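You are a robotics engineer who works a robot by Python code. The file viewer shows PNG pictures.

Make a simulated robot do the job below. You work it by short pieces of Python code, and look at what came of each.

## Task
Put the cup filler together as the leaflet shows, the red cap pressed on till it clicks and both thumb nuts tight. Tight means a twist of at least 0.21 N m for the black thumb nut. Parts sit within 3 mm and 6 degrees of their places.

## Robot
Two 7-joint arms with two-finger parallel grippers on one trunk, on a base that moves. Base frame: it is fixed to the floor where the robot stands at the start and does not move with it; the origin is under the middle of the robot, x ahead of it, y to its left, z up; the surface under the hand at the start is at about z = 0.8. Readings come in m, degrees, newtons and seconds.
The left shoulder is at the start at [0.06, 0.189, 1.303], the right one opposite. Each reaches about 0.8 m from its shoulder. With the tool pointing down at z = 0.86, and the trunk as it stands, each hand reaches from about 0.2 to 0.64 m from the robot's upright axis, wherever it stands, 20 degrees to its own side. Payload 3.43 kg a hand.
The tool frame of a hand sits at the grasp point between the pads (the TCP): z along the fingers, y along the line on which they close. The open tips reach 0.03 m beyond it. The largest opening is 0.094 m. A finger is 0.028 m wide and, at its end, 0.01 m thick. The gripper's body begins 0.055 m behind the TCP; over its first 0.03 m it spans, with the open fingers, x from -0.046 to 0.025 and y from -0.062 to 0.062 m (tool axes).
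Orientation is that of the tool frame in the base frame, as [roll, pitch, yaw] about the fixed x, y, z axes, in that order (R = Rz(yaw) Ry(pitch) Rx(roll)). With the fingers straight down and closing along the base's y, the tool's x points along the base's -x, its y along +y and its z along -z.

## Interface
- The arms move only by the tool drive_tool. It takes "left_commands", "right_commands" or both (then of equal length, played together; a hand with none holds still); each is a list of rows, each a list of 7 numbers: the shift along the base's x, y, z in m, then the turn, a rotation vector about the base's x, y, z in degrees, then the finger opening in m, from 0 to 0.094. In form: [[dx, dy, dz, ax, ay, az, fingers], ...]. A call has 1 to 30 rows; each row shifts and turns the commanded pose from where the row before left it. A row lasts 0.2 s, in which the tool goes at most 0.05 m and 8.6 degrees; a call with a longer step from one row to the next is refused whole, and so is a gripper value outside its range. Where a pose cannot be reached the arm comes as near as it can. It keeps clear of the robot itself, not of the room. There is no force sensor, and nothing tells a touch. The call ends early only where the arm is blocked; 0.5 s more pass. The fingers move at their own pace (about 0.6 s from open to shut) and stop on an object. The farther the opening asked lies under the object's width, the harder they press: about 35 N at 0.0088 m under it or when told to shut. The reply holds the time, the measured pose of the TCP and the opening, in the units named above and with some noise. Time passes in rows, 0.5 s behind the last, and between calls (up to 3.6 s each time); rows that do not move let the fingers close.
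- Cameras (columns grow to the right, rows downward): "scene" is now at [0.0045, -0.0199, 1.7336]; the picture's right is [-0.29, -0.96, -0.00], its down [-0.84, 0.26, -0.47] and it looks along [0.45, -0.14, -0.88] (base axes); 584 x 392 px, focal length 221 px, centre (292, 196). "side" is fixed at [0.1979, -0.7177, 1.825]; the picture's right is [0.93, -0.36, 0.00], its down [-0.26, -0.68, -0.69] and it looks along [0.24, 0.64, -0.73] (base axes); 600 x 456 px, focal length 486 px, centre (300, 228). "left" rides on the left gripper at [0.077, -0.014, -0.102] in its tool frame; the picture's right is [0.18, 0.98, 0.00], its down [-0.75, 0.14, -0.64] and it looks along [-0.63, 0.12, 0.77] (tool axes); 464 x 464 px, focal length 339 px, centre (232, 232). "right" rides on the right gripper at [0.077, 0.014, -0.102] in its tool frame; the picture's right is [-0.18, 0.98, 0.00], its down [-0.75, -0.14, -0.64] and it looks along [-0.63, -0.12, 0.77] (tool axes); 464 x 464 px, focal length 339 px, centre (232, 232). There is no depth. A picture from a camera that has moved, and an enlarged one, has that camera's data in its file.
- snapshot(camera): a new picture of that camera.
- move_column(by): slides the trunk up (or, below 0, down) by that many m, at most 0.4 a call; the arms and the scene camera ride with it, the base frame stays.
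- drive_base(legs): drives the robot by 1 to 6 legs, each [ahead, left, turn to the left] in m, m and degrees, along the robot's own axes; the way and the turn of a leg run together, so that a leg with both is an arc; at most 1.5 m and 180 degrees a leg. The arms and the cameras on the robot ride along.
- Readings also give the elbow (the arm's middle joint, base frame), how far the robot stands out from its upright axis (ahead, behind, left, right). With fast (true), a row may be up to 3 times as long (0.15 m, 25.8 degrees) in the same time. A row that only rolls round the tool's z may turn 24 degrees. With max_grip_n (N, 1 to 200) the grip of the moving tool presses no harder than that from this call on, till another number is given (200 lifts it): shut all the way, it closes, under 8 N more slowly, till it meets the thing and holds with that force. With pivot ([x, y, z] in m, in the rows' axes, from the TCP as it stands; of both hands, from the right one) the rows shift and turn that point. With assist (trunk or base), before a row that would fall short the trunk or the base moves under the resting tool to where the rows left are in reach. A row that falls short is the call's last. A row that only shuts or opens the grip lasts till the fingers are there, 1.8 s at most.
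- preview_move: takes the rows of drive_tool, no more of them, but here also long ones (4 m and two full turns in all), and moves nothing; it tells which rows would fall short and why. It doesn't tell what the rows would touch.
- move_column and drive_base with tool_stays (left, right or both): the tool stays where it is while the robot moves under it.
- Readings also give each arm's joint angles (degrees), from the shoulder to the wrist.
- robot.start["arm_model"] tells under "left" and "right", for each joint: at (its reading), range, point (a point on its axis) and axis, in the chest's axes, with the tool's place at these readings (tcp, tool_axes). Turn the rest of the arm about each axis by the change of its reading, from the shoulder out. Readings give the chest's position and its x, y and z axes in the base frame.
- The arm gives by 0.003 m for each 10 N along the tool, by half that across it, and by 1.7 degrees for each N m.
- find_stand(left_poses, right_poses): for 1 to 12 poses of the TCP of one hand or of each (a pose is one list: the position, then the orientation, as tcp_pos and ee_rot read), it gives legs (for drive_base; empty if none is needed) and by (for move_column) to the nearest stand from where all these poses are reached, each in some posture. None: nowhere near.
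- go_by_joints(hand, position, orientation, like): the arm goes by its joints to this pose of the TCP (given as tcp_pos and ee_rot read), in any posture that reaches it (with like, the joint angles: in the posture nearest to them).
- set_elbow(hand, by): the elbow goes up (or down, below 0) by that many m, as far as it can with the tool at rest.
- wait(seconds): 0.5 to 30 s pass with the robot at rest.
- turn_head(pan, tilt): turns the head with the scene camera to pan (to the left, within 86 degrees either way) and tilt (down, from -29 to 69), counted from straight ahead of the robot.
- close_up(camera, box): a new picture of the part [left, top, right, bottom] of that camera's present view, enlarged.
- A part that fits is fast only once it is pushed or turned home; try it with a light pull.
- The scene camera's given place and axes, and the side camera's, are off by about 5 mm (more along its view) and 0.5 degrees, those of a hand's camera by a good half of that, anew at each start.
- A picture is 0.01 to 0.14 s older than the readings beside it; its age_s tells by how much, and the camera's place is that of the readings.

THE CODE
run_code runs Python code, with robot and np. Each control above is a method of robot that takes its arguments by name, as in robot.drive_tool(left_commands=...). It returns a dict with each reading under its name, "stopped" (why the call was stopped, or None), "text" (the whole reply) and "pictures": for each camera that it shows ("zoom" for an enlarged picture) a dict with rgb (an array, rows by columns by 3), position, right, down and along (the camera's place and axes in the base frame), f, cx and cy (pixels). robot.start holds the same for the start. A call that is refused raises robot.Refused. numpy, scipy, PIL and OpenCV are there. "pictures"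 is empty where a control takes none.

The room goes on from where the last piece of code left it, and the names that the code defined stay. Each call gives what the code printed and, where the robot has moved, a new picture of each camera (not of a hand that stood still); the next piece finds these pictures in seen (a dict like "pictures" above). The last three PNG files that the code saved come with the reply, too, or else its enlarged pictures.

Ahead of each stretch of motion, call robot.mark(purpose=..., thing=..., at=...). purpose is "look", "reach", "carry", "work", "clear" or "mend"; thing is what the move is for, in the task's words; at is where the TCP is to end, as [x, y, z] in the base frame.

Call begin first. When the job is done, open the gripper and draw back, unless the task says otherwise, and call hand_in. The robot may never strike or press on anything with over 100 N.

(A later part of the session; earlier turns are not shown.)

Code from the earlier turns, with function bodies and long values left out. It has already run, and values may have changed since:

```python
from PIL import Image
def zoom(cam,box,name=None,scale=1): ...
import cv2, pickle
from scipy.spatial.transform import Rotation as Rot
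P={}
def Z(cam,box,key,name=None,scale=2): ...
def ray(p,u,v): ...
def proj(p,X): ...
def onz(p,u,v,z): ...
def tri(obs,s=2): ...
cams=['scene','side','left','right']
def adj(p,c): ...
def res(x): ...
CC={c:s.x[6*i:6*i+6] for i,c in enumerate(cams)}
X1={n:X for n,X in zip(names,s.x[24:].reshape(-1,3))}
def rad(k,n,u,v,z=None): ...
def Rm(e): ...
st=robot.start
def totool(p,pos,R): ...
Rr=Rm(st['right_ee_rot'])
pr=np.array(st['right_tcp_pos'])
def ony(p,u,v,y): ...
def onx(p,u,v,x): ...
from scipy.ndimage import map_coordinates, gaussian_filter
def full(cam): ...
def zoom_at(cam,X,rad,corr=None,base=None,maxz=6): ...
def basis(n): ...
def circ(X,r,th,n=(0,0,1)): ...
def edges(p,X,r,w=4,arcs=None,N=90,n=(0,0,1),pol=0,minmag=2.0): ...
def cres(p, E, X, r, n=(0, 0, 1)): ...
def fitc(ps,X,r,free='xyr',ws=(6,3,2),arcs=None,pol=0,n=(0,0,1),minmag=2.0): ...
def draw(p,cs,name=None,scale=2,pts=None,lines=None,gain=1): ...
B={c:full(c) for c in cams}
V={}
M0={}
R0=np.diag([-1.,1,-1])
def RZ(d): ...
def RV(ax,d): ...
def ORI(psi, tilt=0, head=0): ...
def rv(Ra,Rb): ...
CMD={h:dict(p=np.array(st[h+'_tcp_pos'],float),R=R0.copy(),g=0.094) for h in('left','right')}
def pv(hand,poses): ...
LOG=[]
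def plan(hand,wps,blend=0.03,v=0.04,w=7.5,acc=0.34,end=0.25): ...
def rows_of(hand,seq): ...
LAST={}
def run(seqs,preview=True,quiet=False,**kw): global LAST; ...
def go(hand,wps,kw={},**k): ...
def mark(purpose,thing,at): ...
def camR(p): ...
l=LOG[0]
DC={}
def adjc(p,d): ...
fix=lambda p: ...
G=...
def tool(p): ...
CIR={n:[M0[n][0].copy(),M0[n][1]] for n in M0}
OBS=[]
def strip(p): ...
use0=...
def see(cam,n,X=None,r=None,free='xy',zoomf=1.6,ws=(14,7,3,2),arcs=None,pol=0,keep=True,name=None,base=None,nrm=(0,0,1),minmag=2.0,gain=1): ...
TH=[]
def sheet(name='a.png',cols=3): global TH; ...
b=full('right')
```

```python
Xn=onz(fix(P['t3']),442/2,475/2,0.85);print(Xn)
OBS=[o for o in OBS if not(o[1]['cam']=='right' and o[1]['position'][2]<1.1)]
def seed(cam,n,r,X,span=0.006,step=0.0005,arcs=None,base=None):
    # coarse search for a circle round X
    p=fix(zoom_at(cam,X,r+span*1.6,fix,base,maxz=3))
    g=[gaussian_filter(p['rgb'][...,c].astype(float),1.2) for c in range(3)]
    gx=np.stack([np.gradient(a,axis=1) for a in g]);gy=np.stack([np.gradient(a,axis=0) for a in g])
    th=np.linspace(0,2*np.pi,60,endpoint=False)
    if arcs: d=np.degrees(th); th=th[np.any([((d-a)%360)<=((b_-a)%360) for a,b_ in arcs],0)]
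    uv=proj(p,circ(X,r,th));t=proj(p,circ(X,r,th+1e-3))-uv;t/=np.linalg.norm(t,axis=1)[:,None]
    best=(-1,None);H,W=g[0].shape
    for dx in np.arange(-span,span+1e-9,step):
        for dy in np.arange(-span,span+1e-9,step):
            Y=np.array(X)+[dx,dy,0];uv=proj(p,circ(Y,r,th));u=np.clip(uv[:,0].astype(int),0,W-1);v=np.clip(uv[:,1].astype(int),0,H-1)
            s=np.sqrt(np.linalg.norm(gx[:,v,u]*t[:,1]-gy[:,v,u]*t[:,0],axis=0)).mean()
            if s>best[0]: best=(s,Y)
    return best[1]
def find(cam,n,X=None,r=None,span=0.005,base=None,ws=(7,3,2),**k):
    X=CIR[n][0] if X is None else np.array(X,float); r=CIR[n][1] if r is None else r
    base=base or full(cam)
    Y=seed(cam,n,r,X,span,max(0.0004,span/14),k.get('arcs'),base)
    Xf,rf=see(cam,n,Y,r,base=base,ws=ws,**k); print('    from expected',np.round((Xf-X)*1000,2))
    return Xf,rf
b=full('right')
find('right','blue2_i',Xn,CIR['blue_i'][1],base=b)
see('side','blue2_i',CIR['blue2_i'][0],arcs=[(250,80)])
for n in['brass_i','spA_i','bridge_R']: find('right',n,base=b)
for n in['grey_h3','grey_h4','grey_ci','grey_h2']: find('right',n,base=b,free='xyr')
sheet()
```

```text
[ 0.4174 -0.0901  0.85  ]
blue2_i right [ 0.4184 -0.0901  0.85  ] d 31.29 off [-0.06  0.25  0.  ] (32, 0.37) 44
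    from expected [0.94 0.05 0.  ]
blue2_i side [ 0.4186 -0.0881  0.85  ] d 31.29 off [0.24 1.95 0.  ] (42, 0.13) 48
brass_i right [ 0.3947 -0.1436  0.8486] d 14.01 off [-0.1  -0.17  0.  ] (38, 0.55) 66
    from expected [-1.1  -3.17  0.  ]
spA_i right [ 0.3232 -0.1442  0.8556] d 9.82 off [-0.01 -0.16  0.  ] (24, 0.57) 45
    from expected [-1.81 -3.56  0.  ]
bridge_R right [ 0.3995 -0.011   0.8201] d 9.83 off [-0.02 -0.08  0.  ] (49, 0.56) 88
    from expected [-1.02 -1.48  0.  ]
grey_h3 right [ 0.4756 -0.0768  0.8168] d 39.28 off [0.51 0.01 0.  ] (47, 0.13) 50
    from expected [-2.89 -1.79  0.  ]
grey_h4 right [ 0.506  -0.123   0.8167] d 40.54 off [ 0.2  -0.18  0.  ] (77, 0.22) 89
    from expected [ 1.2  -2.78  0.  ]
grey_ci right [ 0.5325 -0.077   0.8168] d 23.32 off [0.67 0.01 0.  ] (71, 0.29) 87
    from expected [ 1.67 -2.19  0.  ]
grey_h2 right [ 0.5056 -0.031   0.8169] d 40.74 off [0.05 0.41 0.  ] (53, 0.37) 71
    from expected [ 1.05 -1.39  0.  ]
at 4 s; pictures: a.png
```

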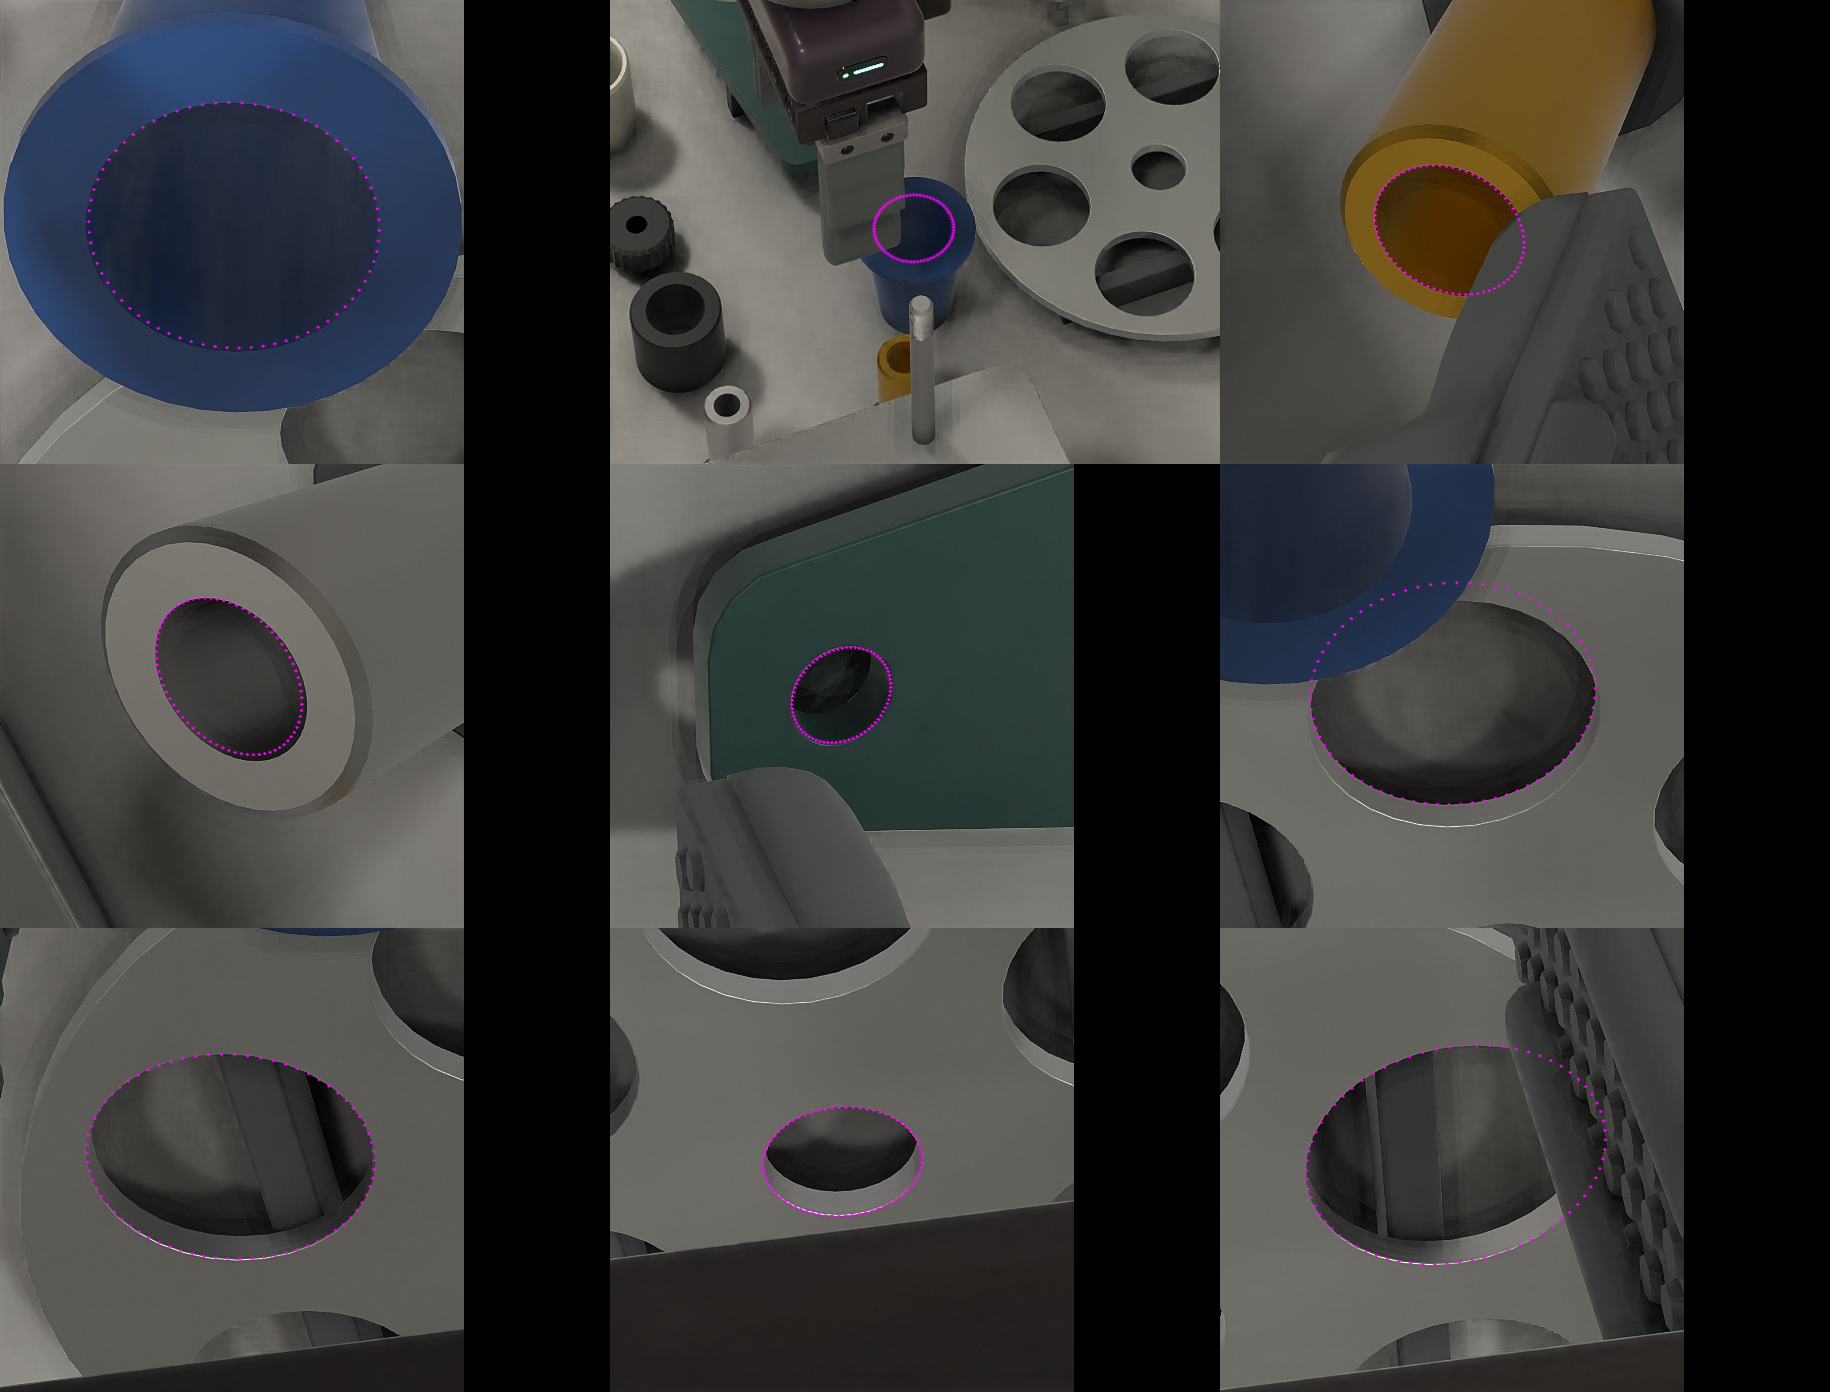

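```python
OBS=[o for o in OBS if not(o[0]=='grey_h3' and o[1]['cam']=='right')]
for n,free in(('blue2_i','xyr'),('brass_i','xyr'),('spA_i','xyr'),('bridge_R','xyr')):
    o=[o for o in OBS if o[0]==n and o[1]['cam']=='right' and o[1]['position'][2]<1.1][0]
    OBS=[x for x in OBS if x is not o]
    find('right',n,base=b,free='xyr')
TH=[]
from scipy.sparse import lil_matrix
PLANES=[['cup%d_i'%i for i in range(1,7)],['grey_ci']+['grey_h%d'%i for i in range(6)],['white_ci','white_h','white_e'],['bridge','bridge_L','bridge_R'],['postL','postR'],['spA_i','spB_i'],['nutA_i','nutB_i'],['blue_i','blue2_i']]
EXTRA=[]
SIG={'scene':(.005,.5),'side':(.005,.5),'left':(.002,.25),'right':(.002,.25)}
def bundle(verbose=True,vs=(0.00015,0.02)):
    ns=sorted({o[0] for o in OBS}); I={n:i for i,n in enumerate(ns)}
    vk=lambda p:(p['cam'],)+tuple(np.round(p['position'],4))
    views=sorted({vk(o[1]) for o in OBS}); VI={v:i for i,v in enumerate(views)}
    sub=[(n,p,E[::max(1,len(E)//24)]) for n,p,E in OBS]
    n0=24+4*len(ns)
    x0=np.r_[np.concatenate([DC[c] for c in cams]),np.concatenate([np.r_[CIR[n][0],CIR[n][1]] for n in ns]),np.zeros(6*len(views))]*1000
    def parts(x):
        x=x/1000; out=[]
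        for n,p,E in sub:
            ci=cams.index(p['cam']);j=24+4*I[n];k=n0+6*VI[vk(p)]
            out.append((cres(adjc(p,x[6*ci:6*ci+6]+x[k:k+6]),E,x[j:j+3],x[j+3])/0.6,list(range(6*ci,6*ci+6))+list(range(j,j+4))+list(range(k,k+6)),True))
        for ci,c in enumerate(cams): out.append((np.r_[x[6*ci:6*ci+3]/SIG[c][0],x[6*ci+3:6*ci+6]/np.radians(SIG[c][1])],list(range(6*ci,6*ci+6)),False))
        for v,i in VI.items():
            k=n0+6*i; out.append((np.r_[x[k:k+3]/vs[0],x[k+3:k+6]/np.radians(vs[1])],list(range(k,k+6)),False))
        for n in ns:
            j=24+4*I[n]; out.append(((x[j:j+4]-x0[j:j+4]/1000)/.02,list(range(j,j+4)),False))
        for g in PLANES:
            js=[24+4*I[n]+2 for n in g if n in I]
            if len(js)>1: out.append(((x[js]-x[js].mean())/0.0001,js,False))
        for cam,fn in EXTRA:
            ci=cams.index(cam); out.append((fn(x[6*ci:6*ci+6]),list(range(6*ci,6*ci+6)),False))
        return out
    x=x0.copy()
    for it in range(7):
        ps=parts(x); r=np.concatenate([a for a,_,_ in ps]); rob=np.concatenate([[f]*len(a) for a,_,f in ps]).astype(bool)
        if it==0:
            Sp=lil_matrix((len(r),len(x)));i=0
            for a,js,_ in ps: Sp[np.ix_(range(i,i+len(a)),js)]=1;i+=len(a)
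            from scipy.optimize._numdiff import approx_derivative,group_columns
            Sp=Sp.tocsr();grp=group_columns(Sp)
        J=approx_derivative(lambda y:np.concatenate([a for a,_,_ in parts(y)]),x,'2-point',abs_step=1e-3,sparsity=(Sp,grp),f0=r).toarray()
        sc=[30,8,3,1.5,1,1,1][it]; w=np.where(rob,1/(1+(r/sc)**2),1)
        Hh=J.T@(J*w[:,None]); x=x-np.linalg.solve(Hh,J.T@(w*r))
    ps=parts(x); sd=np.sqrt(np.diag(np.linalg.inv(Hh))); x=x/1000
    for ci,c in enumerate(cams):
        DC[c]=x[6*ci:6*ci+6]; print(c,np.round(DC[c][:3]*1000,2),np.round(np.degrees(DC[c][3:]),3),'sd',np.round(sd[6*ci:6*ci+3],2))
    for n in ns: j=24+4*I[n]; CIR[n]=[x[j:j+3].copy(),x[j+3]]
    if verbose:
        for n in ns: print(n,CIR[n][0],round(CIR[n][1]*2000,2),[(p['cam'][:2],round(float(np.median(abs(a[0])))*.6,1)) for (m,p,E),a in zip(sub,ps) if m==n])
        for v,i in VI.items(): print(v[0],np.array(v[1:]),np.round(x[n0+6*i:n0+6*i+3]*1000,2),np.round(np.degrees(x[n0+6*i+3:n0+6*i+6]),3))
import time;t=time.time();bundle();print(time.time()-t)
for h in('left','right'):
    g,Rg=G[h];print(h,'mount',(g+Rg@DC[h][:3])*1000)
```

```text
blue2_i right [ 0.4186 -0.0902  0.85  ] d 31.78 off [0.04 0.03 0.  ] (87, 0.13) 89
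    from expected [ 0.24 -0.17  0.  ]
brass_i right [ 0.3948 -0.1435  0.8486] d 14.24 off [-0.   -0.09  0.  ] (64, 0.09) 65
    from expected [-1.   -3.09  0.  ]
Traceback (most recent call last):
  File "code20", line 4, in <module>
    o=[o for o in OBS if o[0]==n and o[1]['cam']=='right' and o[1]['position'][2]<1.1][0]
      ~~~~~~~~~~~~~~~~~~~~~~~~~~~~~~~~~~~~~~~~~~~~~~~~~~~~~~~~~~~~~~~~~~~~~~~~~~~~~~~~^^^
IndexError: list index out of range
at 4 s; pictures: 226_zoom.png, 227_zoom.png, 228_zoom.png
```

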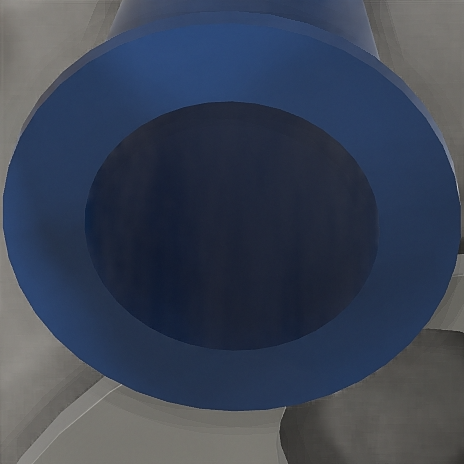

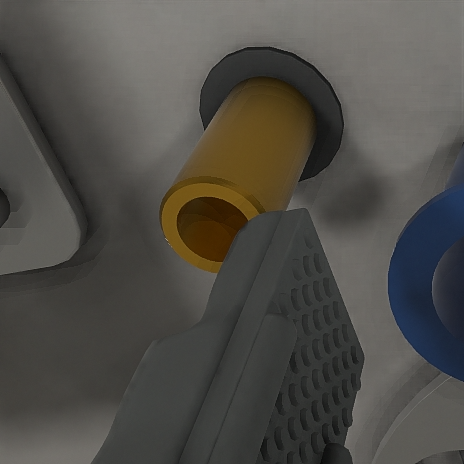

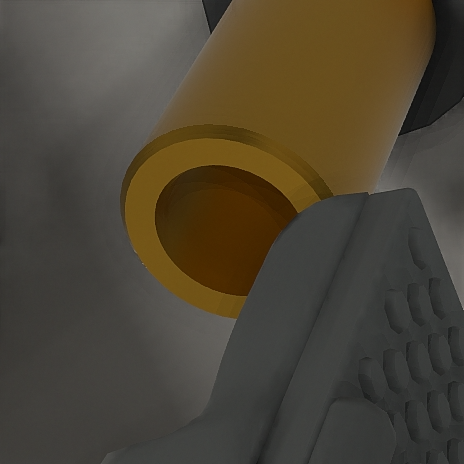

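```python
OBS=[o for o in OBS if not(o[0] in('bridge_R','spA_i') and o[1]['cam']=='right' and o[1]['position'][2]<1.1)]
for n in('spA_i','bridge_R'): find('right',n,base=b,free='xyr')
sheet()
from scipy.sparse import lil_matrix
from scipy.optimize._numdiff import approx_derivative,group_columns
PLANES=[['cup%d_i'%i for i in range(1,7)],['grey_ci']+['grey_h%d'%i for i in range(6)],['white_ci','white_h','white_e'],['bridge','bridge_L','bridge_R'],['postL','postR'],['spA_i','spB_i'],['nutA_i','nutB_i'],['blue_i','blue2_i']]
EXTRA=[]
SIG={'scene':(.005,.5),'side':(.005,.5),'left':(.002,.25),'right':(.002,.25)}
def bundle(verbose=True,vs=(0.00015,0.02)):
    ns=sorted({o[0] for o in OBS}); I={n:i for i,n in enumerate(ns)}
    vk=lambda p:(p['cam'],)+tuple(np.round(p['position'],4))
    views=sorted({vk(o[1]) for o in OBS}); VI={v:i for i,v in enumerate(views)}
    sub=[(n,p,E[::max(1,len(E)//24)]) for n,p,E in OBS]
    n0=24+4*len(ns)
    x0=np.r_[np.concatenate([DC[c] for c in cams]),np.concatenate([np.r_[CIR[n][0],CIR[n][1]] for n in ns]),np.zeros(6*len(views))]*1000
    def parts(x):
        x=x/1000; out=[]
        for n,p,E in sub:
            ci=cams.index(p['cam']);j=24+4*I[n];k=n0+6*VI[vk(p)]
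            out.append((cres(adjc(p,x[6*ci:6*ci+6]+x[k:k+6]),E,x[j:j+3],x[j+3])/0.6,list(range(6*ci,6*ci+6))+list(range(j,j+4))+list(range(k,k+6)),True))
        for ci,c in enumerate(cams): out.append((np.r_[x[6*ci:6*ci+3]/SIG[c][0],x[6*ci+3:6*ci+6]/np.radians(SIG[c][1])],list(range(6*ci,6*ci+6)),False))
        for v,i in VI.items():
            k=n0+6*i; out.append((np.r_[x[k:k+3]/vs[0],x[k+3:k+6]/np.radians(vs[1])],list(range(k,k+6)),False))
        for n in ns:
            j=24+4*I[n]; out.append(((x[j:j+4]-x0[j:j+4]/1000)/.02,list(range(j,j+4)),False))
        for g in PLANES:
            js=[24+4*I[n]+2 for n in g if n in I]
            if len(js)>1: out.append(((x[js]-x[js].mean())/0.0001,js,False))
        for cam,fn in EXTRA:
            ci=cams.index(cam); out.append((fn(x[6*ci:6*ci+6]),list(range(6*ci,6*ci+6)),False))
        return out
    x=x0.copy()
    for it in range(7):
        ps=parts(x); r=np.concatenate([a for a,_,_ in ps]); rob=np.concatenate([[f]*len(a) for a,_,f in ps]).astype(bool)
        if it==0:
            Sp=np.zeros((len(r),len(x)));i=0
            for a,js,_ in ps: Sp[np.ix_(range(i,i+len(a)),js)]=1;i+=len(a)
            import scipy.sparse as sps
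            Sp=sps.csr_matrix(Sp);grp=group_columns(Sp)
        J=approx_derivative(lambda y:np.concatenate([a for a,_,_ in parts(y)]),x,'2-point',abs_step=1e-3,sparsity=(Sp,grp),f0=r).toarray()
        sc=[30,8,3,1.5,1,1,1][it]; w=np.where(rob,1/(1+(r/sc)**2),1)
        Hh=J.T@(J*w[:,None]); x=x-np.linalg.solve(Hh,J.T@(w*r))
    ps=parts(x); sd=np.sqrt(np.diag(np.linalg.inv(Hh))); x=x/1000
    for ci,c in enumerate(cams):
        DC[c]=x[6*ci:6*ci+6]; print(c,np.round(DC[c][:3]*1000,2),np.round(np.degrees(DC[c][3:]),3),'sd',np.round(sd[6*ci:6*ci+3],2))
    for n in ns: j=24+4*I[n]; CIR[n]=[x[j:j+3].copy(),x[j+3]]
    if verbose:
        for n in ns: print(n,CIR[n][0],round(CIR[n][1]*2000,2),[(p['cam'][:2],round(float(np.median(abs(a[0])))*.6,1)) for (m,p,E),a in zip(sub,ps) if m==n])
        for v,i in VI.items(): print(v[0],np.array(v[1:]),np.round(x[n0+6*i:n0+6*i+3]*1000,2),np.round(np.degrees(x[n0+6*i+3:n0+6*i+6]),3))
import time;t=time.time();bundle();print(time.time()-t)
for h in('left','right'):
    g,Rg=G[h];print(h,'mount',(g+Rg@DC[h][:3])*1000)
```

```text
spA_i right [ 0.3235 -0.1441  0.8556] d 10.23 off [ 0.21 -0.12  0.  ] (90, 0.09) 90
    from expected [-1.59 -3.52  0.  ]
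bridge_R right [ 0.3996 -0.011   0.8201] d 10.0 off [ 0.06 -0.06  0.  ] (66, 0.37) 90
    from expected [-0.94 -1.46  0.  ]
scene [ 2.02 -1.57 -3.72] [ 0.252 -0.033 -0.34 ] sd [1.48 1.36 1.29]
side [ 1.13 -4.12  7.93] [ 0.151 -0.243  0.15 ] sd [1.53 1.38 1.4 ]
left [-1.72 -1.54  1.57] [-0.295 -0.194 -0.33 ] sd [1.34 1.28 1.25]
right [ 1.08  0.07 -0.71] [0.269 0.159 0.012] sd [1.27 1.25 1.24]
black_ci [0.7022 0.1247 0.8223] 22.05 [('si', 0.2), ('le', 0.2)]
blue2_i [ 0.4175 -0.0887  0.8544] 31.0 [('si', 0.1), ('ri', 0.2)]
blue_i [ 0.39   -0.0767  0.8544] 30.98 [('sc', 0.1), ('si', 0.1), ('le', 0.1), ('ri', 0.1)]
brass_i [ 0.3944 -0.1409  0.8528] 13.9 [('sc', 0.2), ('le', 0.1), ('ri', 0.1), ('ri', 0.1)]
bridge [0.3983 0.0884 0.8246] 45.5 [('sc', 0.2), ('si', 0.2), ('le', 0.3)]
bridge_L [0.3978 0.1882 0.8246] 9.75 [('sc', 0.2), ('si', 0.1), ('le', 0.1)]
bridge_R [ 0.3988 -0.0113  0.8247] 9.76 [('sc', 0.3), ('si', 0.1), ('le', 0.1), ('ri', 0.3), ('ri', 0.4)]
collar [ 0.6389 -0.1499  0.8255] 55.71 [('sc', 0.1), ('si', 0.1), ('ri', 0.2)]
cup1_i [0.3202 0.043  0.8428] 32.35 [('sc', 0.1), ('si', 0.1)]
cup2_i [0.3094 0.1001 0.8428] 32.36 [('sc', 0.1), ('si', 0.1)]
cup3_i [0.3209 0.1856 0.8428] 32.33 [('sc', 0.1), ('si', 0.1)]
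cup4_i [0.2528 0.05   0.8428] 32.38 [('sc', 0.1), ('si', 0.1)]
cup5_i [0.2537 0.1098 0.8428] 32.35 [('sc', 0.1), ('si', 0.1)]
cup6_i [0.2552 0.1701 0.8428] 32.37 [('sc', 0.1), ('si', 0.1)]
grey_ci [ 0.5286 -0.0755  0.8215] 22.63 [('sc', 0.4), ('si', 0.1), ('ri', 0.5)]
grey_h0 [ 0.5805 -0.0754  0.8215] 39.57 [('sc', 0.2), ('si', 0.2)]
grey_h1 [ 0.5544 -0.0305  0.8214] 39.51 [('sc', 0.2), ('si', 0.2)]
grey_h2 [ 0.5025 -0.0307  0.8215] 39.71 [('sc', 0.3), ('si', 0.1), ('ri', 0.4)]
grey_h3 [ 0.4768 -0.0758  0.8215] 39.57 [('sc', 0.2), ('si', 0.2)]
grey_h4 [ 0.5029 -0.1206  0.8215] 39.56 [('sc', 0.2), ('si', 0.2), ('ri', 0.3)]
grey_h5 [ 0.5548 -0.1204  0.8215] 39.55 [('sc', 0.1), ('si', 0.1)]
hole [ 0.2735 -0.3109  0.9184] 50.6 [('sc', 0.1), ('si', 0.1)]
hub_i [ 0.3222 -0.0777  0.8339] 22.95 [('sc', 0.1), ('si', 0.1)]
nutA_i [ 0.3214 -0.0223  0.8159] 8.47 [('sc', 0.1), ('si', 0.1)]
nutB_i [ 0.2485 -0.0229  0.8159] 8.53 [('si', 0.1)]
postL [ 0.377  -0.2106  1.0004] 5.91 [('sc', 0.2), ('si', 0.2), ('ri', 0.1)]
postR [ 0.3779 -0.4102  1.0005] 5.9 [('sc', 0.1), ('si', 0.1), ('ri', 0.1)]
shaft [ 0.3259 -0.3107  0.9854] 10.07 [('sc', 0.4), ('si', 0.3), ('ri', 0.4)]
spA_i [ 0.3246 -0.1412  0.8607] 9.95 [('sc', 0.3), ('si', 0.2), ('ri', 0.1)]
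spB_i [ 0.2598 -0.1415  0.8607] 9.71 [('sc', 0.1), ('si', 0.1)]
white_ci [0.5279 0.124  0.8223] 22.48 [('sc', 0.1), ('le', 0.1), ('si', 0.1)]
white_e [0.5283 0.0333 0.8223] 9.56 [('sc', 0.2), ('le', 0.1), ('si', 0.1), ('ri', 0.1)]
white_h [0.4755 0.1237 0.8223] 33.12 [('sc', 0.3), ('le', 0.5)]
left [0.267  0.0552 1.3627] [-0.01 -0.01  0.01] [-0.002 -0.001 -0.002]
right [ 0.2627 -0.2204  1.3483] [-0.13 -0.08 -0.02] [ 0.02  -0.023  0.016]
right [ 0.3123 -0.0618  1.0214] [0.13 0.08 0.02] [-0.018  0.024 -0.016]
scene [ 0.0045 -0.0199  1.7336] [ 0. -0. -0.] [ 0.    -0.    -0.001]
side [ 0.1979 -0.7177  1.825 ] [ 0.   -0.    0.01] [ 0. -0.  0.]
10.747596263885498
left mount [ 77.2601 -16.1221 -99.4022]
right mount [  77.5949   15.5309 -102.1916]
at 4 s; pictures: a.png
```

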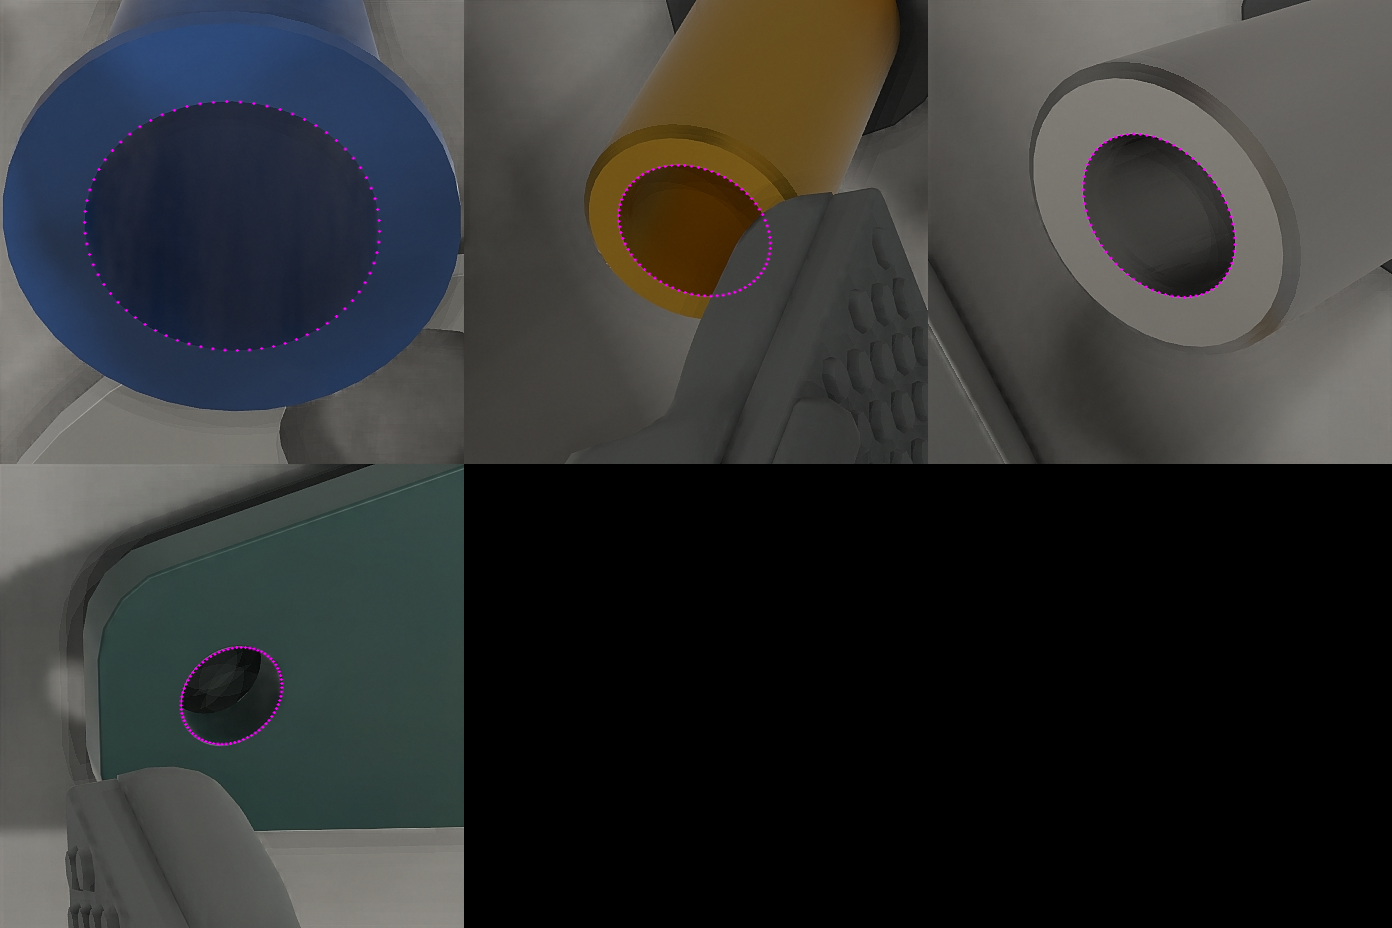

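```python
Z('right',[90,100,270,280],'fL2');Z('right',[270,100,450,280],'fR2')
def tp(p):
    t,R=tool(p); return totool(fix(p),t,R)
def corner(obs):
    A=np.zeros((3,3));bb=np.zeros(3)
    for k,u,v,y in obs:
        o,d=ray(tp(P[k]),u/2,v/2);o=o-[0,y,0];M=np.eye(3)-np.outer(d,d);A+=M;bb+=M@o
    return np.linalg.solve(A,bb)*1000
print('L near',corner([('rfL',552,139,-.047),('fL2',295,337,-.034)]))
print('L far',corner([('rfL',655,368,-.047),('fL2',395,590,-.034)]))
print('R near',corner([('rfR',288,163,.047),('fR2',217,187,.034)]))
print('R far',corner([('rfR',282,478,.047),('fR2',225,492,.034)]))
def fingers(t,R,g,z0=0.0):
    L=[]
    for s_ in(-1,1):
        for y in(g/2,g/2+.01):
            L.append([t+R@np.array(q) for q in([.014,s_*y,z0],[.014,s_*y,.03],[-.014,s_*y,.03],[-.014,s_*y,z0])])
        for x in(-.014,.014): L.append([t+R@np.array(q) for q in([x,s_*g/2,.03],[x,s_*(g/2+.01),.03])])
    return L
t,R=tool(b)
draw(fix(Z('right',[100,100,380,300],'t')),[],'a.png',lines=fingers(t,R,.068))
draw(fix(Z('side',[250,270,330,330],'t')),[],'b.png',lines=fingers(t,R,.068))
draw(fix(Z('scene',[245,195,305,235],'t')),[],'c.png',lines=fingers(t,R,.068))
```

```text
L near [13.7763  0.4831 30.2319]
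L far [-12.9876   1.0726  29.2128]
R near [13.4097  3.8679 31.7371]
R far [-12.0588   2.6359  26.061 ]
at 4 s; pictures: a.png, b.png, c.png
```

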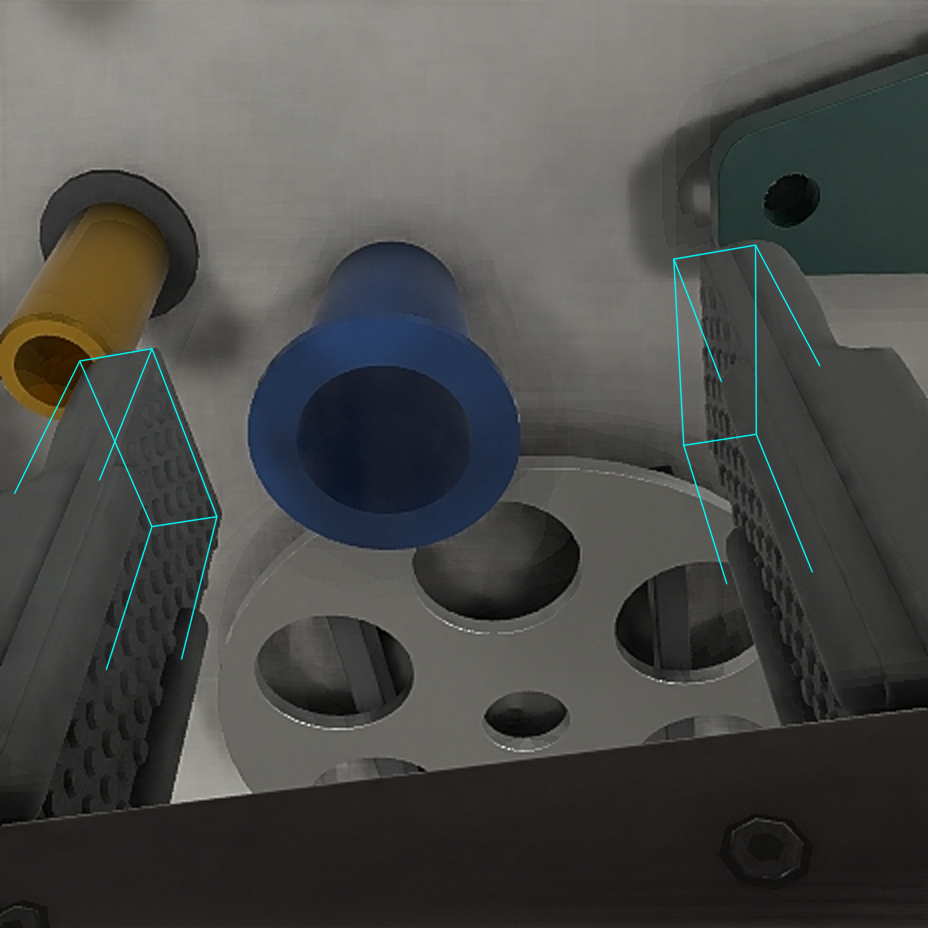

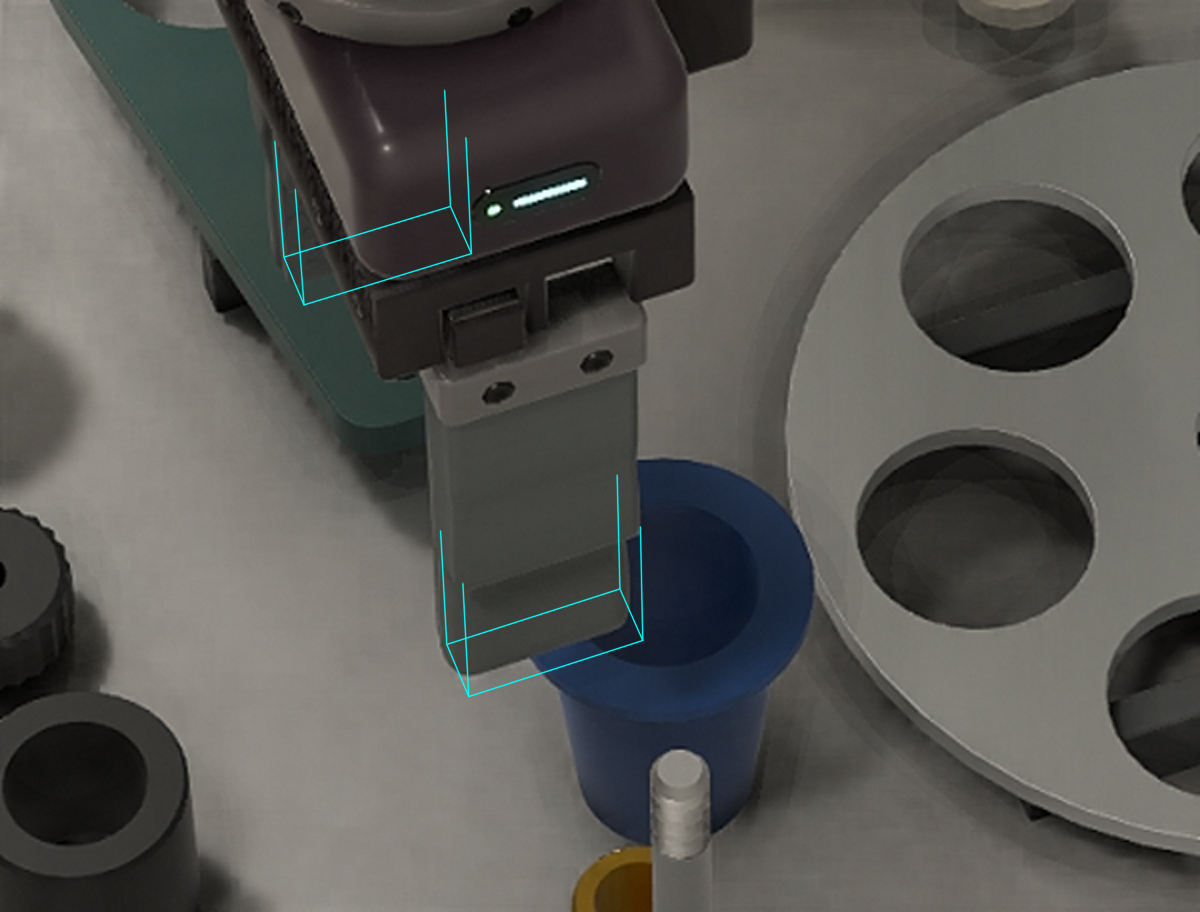

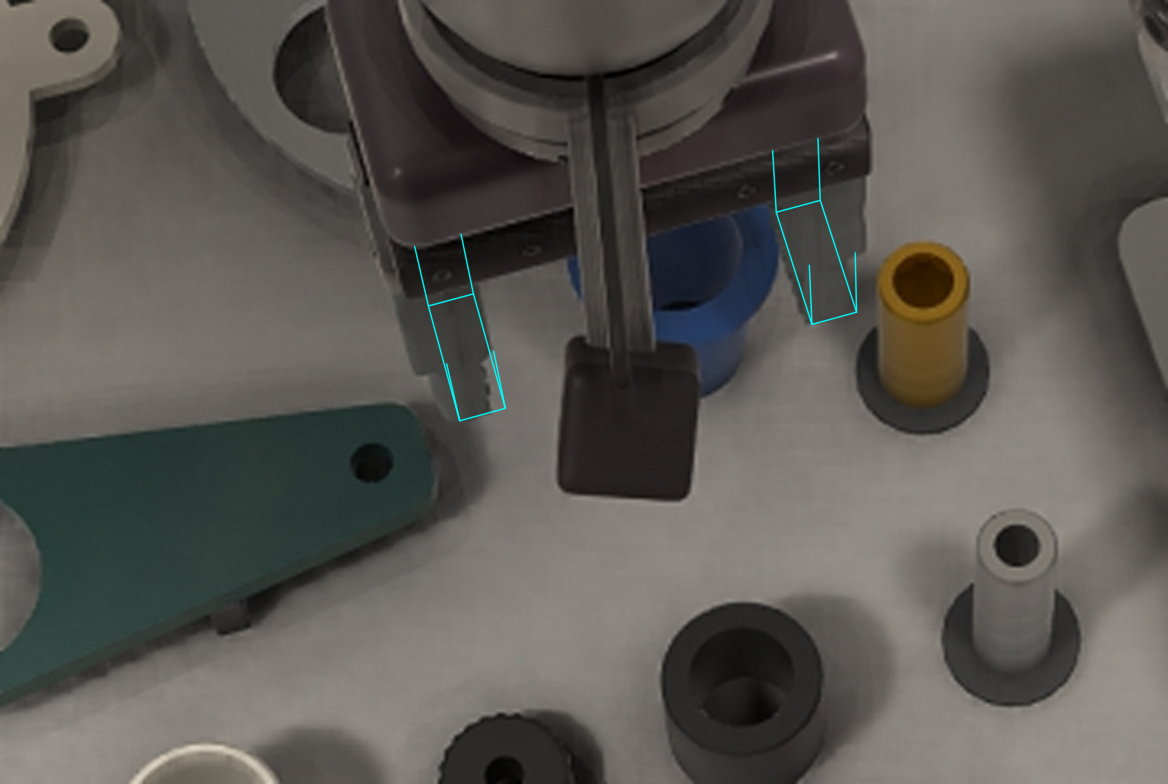

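```python
g_,Rg_=G['right']
# near tip corners seen in the camera frame
qq=tp(P['rfL']);Rc_=camR(qq);mid_cam=Rc_.T@(np.array([13.6,2.1,30.9])/1000-qq['position'])
def fing(d,mid_cam=mid_cam):
    g,Rg=G['right']; X=g+Rg@(d[:3]+Rot.from_rotvec(d[3:]).as_matrix()@mid_cam)
    return (X*1000-[13.6,0,30.3])/[.5,.3,.6]
EXTRA=[('right',fing)]
bundle(False)
print(CIR['blue2_i'],CIR['hole'],CIR['brass_i'])
Xs=CIR['blue2_i'][0]
see('right','t',Xs,.0242,free='r',keep=False,arcs=[(300,60)],zoomf=1.2,ws=(5,3,2))
see('right','t',Xs-[0,0,.004],.0242,free='z',keep=False,arcs=[(150,210)],zoomf=1.2,ws=(6,3,2))
sheet()
def now(h='right'):
    return tool(full(h))
def goto(h,wps,fb=1.0,**k):
    # waypoints are true TCP poses; the present gap between command and true pose is added
    t,R=now(h); e=(CMD[h]['p']-t)*fb; eR=CMD[h]['R']@R.T
    return go(h,[(np.array(w[0])+e,)+tuple(w[1:]) for w in wps],**k)
def rep(h='right'):
    t,R=now(h); print('true',t,'true-cmd',np.round((t-CMD[h]['p'])*1000,2),'rot',np.round(rv(CMD[h]['R'],R),2)); return t,R
tgt=Xs+[0,0,.030-.005]
mark('reach','blue spout',tgt)
goto('right',[(tgt+[0,0,.022],ORI(20),.064),(tgt,)],blend=.015,v=.025,w=6)
rep()
```

```text
scene [ 3.74 -2.37 -3.94] [ 0.25  -0.019 -0.329] sd [0.99 0.86 0.7 ]
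side [ 1.68 -3.22  6.28] [ 0.148 -0.234  0.162] sd [0.93 0.75 0.8 ]
left [-3.29 -1.44  0.97] [-0.292 -0.238 -0.337] sd [0.87 0.78 0.63]
right [-0.87  0.73 -0.95] [0.274 0.146 0.023] sd [0.32 0.5  0.51]
[array([ 0.4174, -0.0907,  0.8549]), np.float64(0.01550172334978516)] [array([ 0.2735, -0.3129,  0.919 ]), np.float64(0.025299246736006274)] [array([ 0.3944, -0.1429,  0.8534]), np.float64(0.006947617255670331)]
code12:49: RuntimeWarning: invalid value encountered in divide
  uv=proj(p,circ(X,r,th,n)); tg=proj(p,circ(X,r,th+1e-3,n))-uv; tg/=np.linalg.norm(tg,axis=1)[:,None]
t right [ 0.4174 -0.0907  0.8549] d 47.61 off [0. 0. 0.] (23, 0.4) 31
t right [ 0.4174 -0.0907  0.8523] d 48.4 off [0.   0.   1.34] (12, 0.33) 13
right t 5.4 cmd [ 0.4195 -0.0905  0.8805] read-cmd mm [-1.3 -1.3  0.6] rot [-0.13  0.06  0.  ] open 0.0639 J [-15.3, 59.1, 31.4, 80.9, -0.8, 8.6, -4.1]
true [ 0.4187 -0.0899  0.8796] true-cmd [-0.84  0.56 -0.84] rot [-0.16 -0.12  0.04]
at 5 s; pictures: scene, right, side, a.png
```

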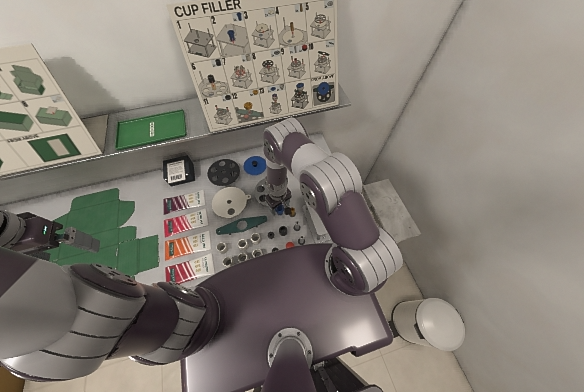

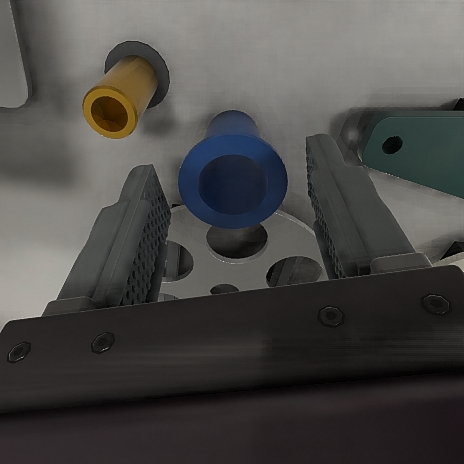

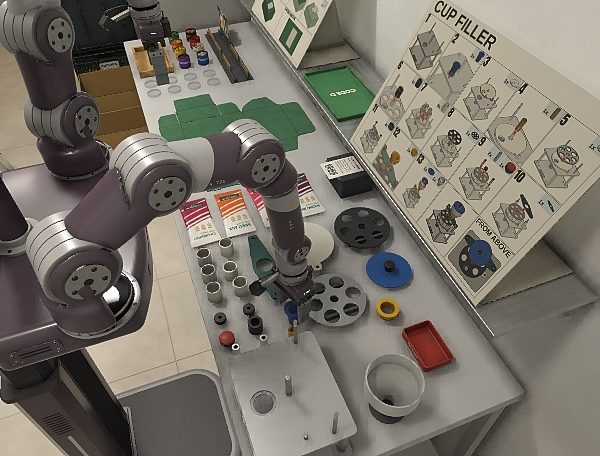

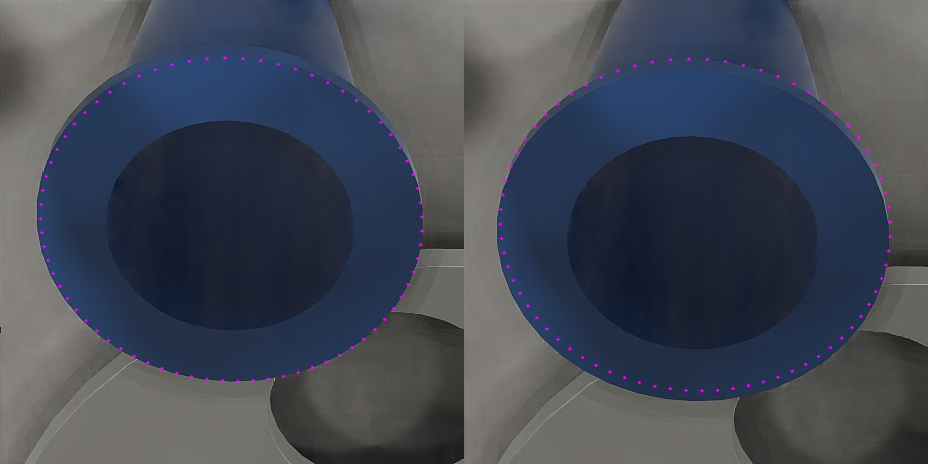

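```python
b=full('right')
Xs,_=find('right','blue2_i',base=b,free='xyr',span=.003)
find('right','brass_i',base=b,free='xyr',span=.003);find('right','bridge_R',base=b,free='xyr',span=.003)
t,R=tool(b);print('in tool',R.T@(Xs-t)*1000)
sheet()
def grip(h,g,n=1,**kw):
    c=CMD[h]; return run({h:[(c['p'].copy(),c['R'].copy(),g)]*n},preview=False,**kw)
if np.linalg.norm((R.T@(Xs-t))[:2])<.003:
    grip('right',0.0,max_grip_n=20)
    b=full('right');t,R=rep()
    Xs,_=find('right','t',Xs,CIR['blue2_i'][1],base=b,free='xyz',span=.003,keep=False);print('in tool',R.T@(Xs-t)*1000)
    sheet('b.png')
```

```text
blue2_i right [ 0.4195 -0.0899  0.8549] d 30.91 off [-0.19  0.17  0.  ] (84, 0.13) 86
    from expected [2.01 0.77 0.  ]
brass_i right [ 0.3964 -0.1419  0.8534] d 13.88 off [-0.16  0.    0.  ] (90, 0.1) 90
    from expected [2.04 1.   0.  ]
bridge_R right [ 0.401  -0.0128  0.8253] d 9.83 off [ 0.01 -0.12  0.  ] (65, 0.35) 88
    from expected [2.21 0.48 0.  ]
in tool [-0.707  -0.2309 24.6782]
right t 6.8 cmd [ 0.4195 -0.0905  0.8805] read-cmd mm [-2.1  0.7  0.4] rot [0.06 0.13 0.1 ] open 0.0471 J [-15.3, 59.1, 31.2, 80.9, 0.5, 8.8, -5.3]
true [ 0.4183 -0.0906  0.8809] true-cmd [-1.22 -0.14  0.47] rot [-0.01  0.04 -0.01]
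t right [ 0.4187 -0.0902  0.8553] d 31.0 off [-0.15 -0.08  0.31] (86, 0.14) 86
    from expected [-0.75 -0.28  0.31]
in tool [-0.5434  0.2144 25.6811]
at 7 s; pictures: scene, right, side, a.png, b.png
```

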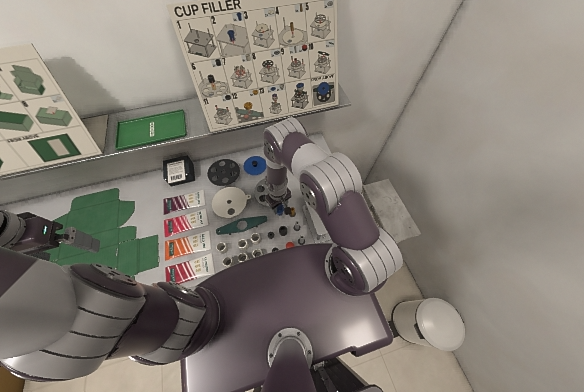

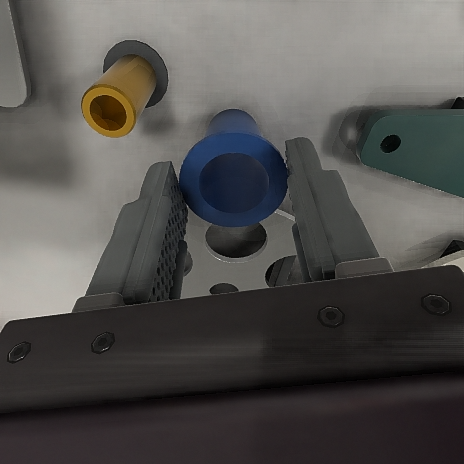

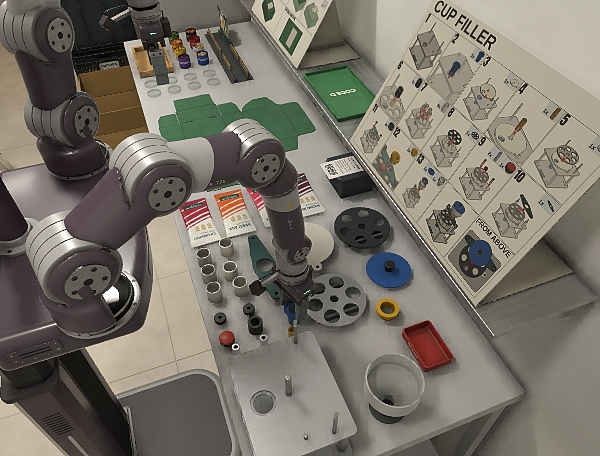

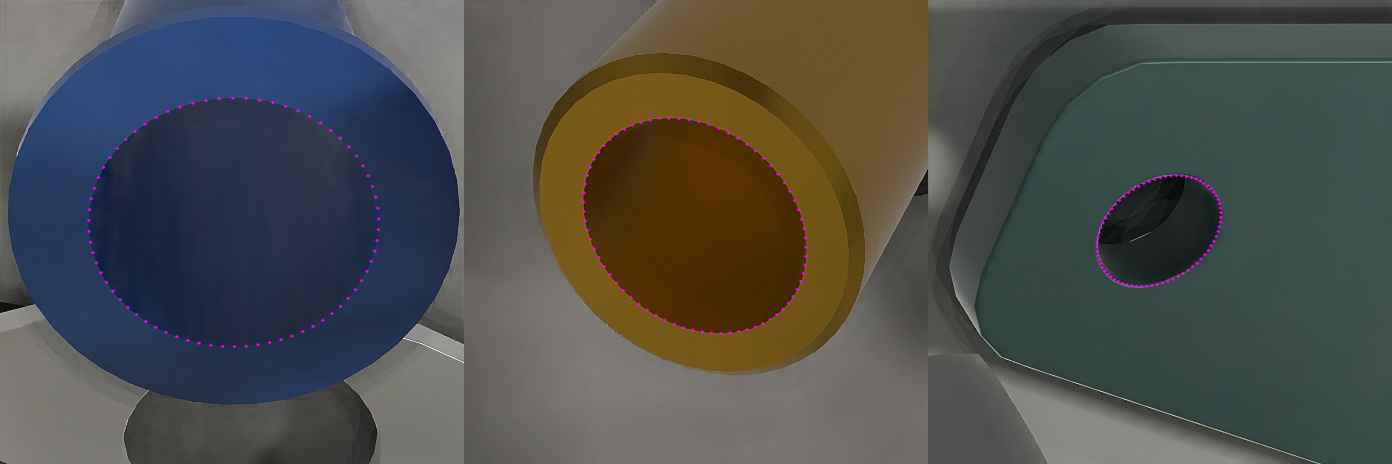

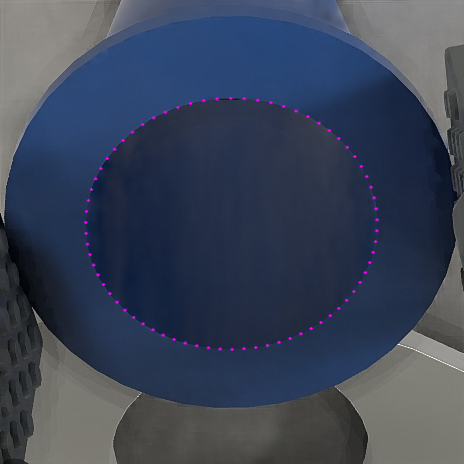

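```python
find('right','brass_i',base=b,free='xyz',span=.003,keep=False);find('right','bridge_R',base=b,free='xy',span=.003,keep=False)
find('right','brass_i',base=b,free='xyr',span=.003)
for i in range(2):
    bb=full('right');print(bb['position'],bb['along'],bb['age_s'])
print(LAST['text'])
sheet()
```

```text
brass_i right [ 0.3958 -0.1432  0.8541] d 13.9 off [-0.39  0.35  0.61] (89, 0.12) 90
    from expected [ 1.41 -0.25  0.61]
bridge_R right [ 0.4005 -0.0137  0.8253] d 9.76 off [-0.07 -0.16  0.  ] (60, 0.42) 89
    from expected [ 1.73 -0.36  0.  ]
brass_i right [ 0.3961 -0.1433  0.8534] d 13.96 off [-0.13  0.17  0.  ] (89, 0.12) 90
    from expected [ 1.67 -0.43  0.  ]
[ 0.3407 -0.1035  0.9826] [ 0.6315  0.1049 -0.7682] 0.052
[ 0.3407 -0.1035  0.9826] [ 0.6315  0.1049 -0.7682] 0.052
clock: 6.8
left_tcp_pos: [0.2694, 0.4217, 1.2605]
left_ee_rot: [-179.9, 0.0, 180.0]
left_opening: 0.0941
left_joint angles: [48.1, 5.8, 4.8, 118.6, 0.0, 50.9, -48.1]
left_elbow: [0.1119, 0.2497, 1.6128]
right_tcp_pos: [0.4174, -0.0898, 0.8809]
right_ee_rot: [179.9, -0.1, -159.9]
right_opening: 0.0471
right_joint angles: [-15.3, 59.1, 31.2, 80.9, 0.5, 8.8, -5.3]
right_elbow: [0.3436, -0.1113, 1.3484]
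right joints allow a turn about the tool's z of: [170.0, -160.0]
trunk travel left (down, up): [-0.875, 0.115]
robot x, y, heading: [0.0002, -0.0013, 0.2]
stands out: [0.467, 0.23, 0.484, 0.268]
chest position: [0.0013, 0.001, 1.3016]
chest axes: [[1.0, 0.0, -0.0012], [0.0, 1.0, -0.0009], [0.0012, 0.0009, 1.0]]
head pan, tilt: [-16.9, 62.0]
at 7 s; pictures: a.png
```

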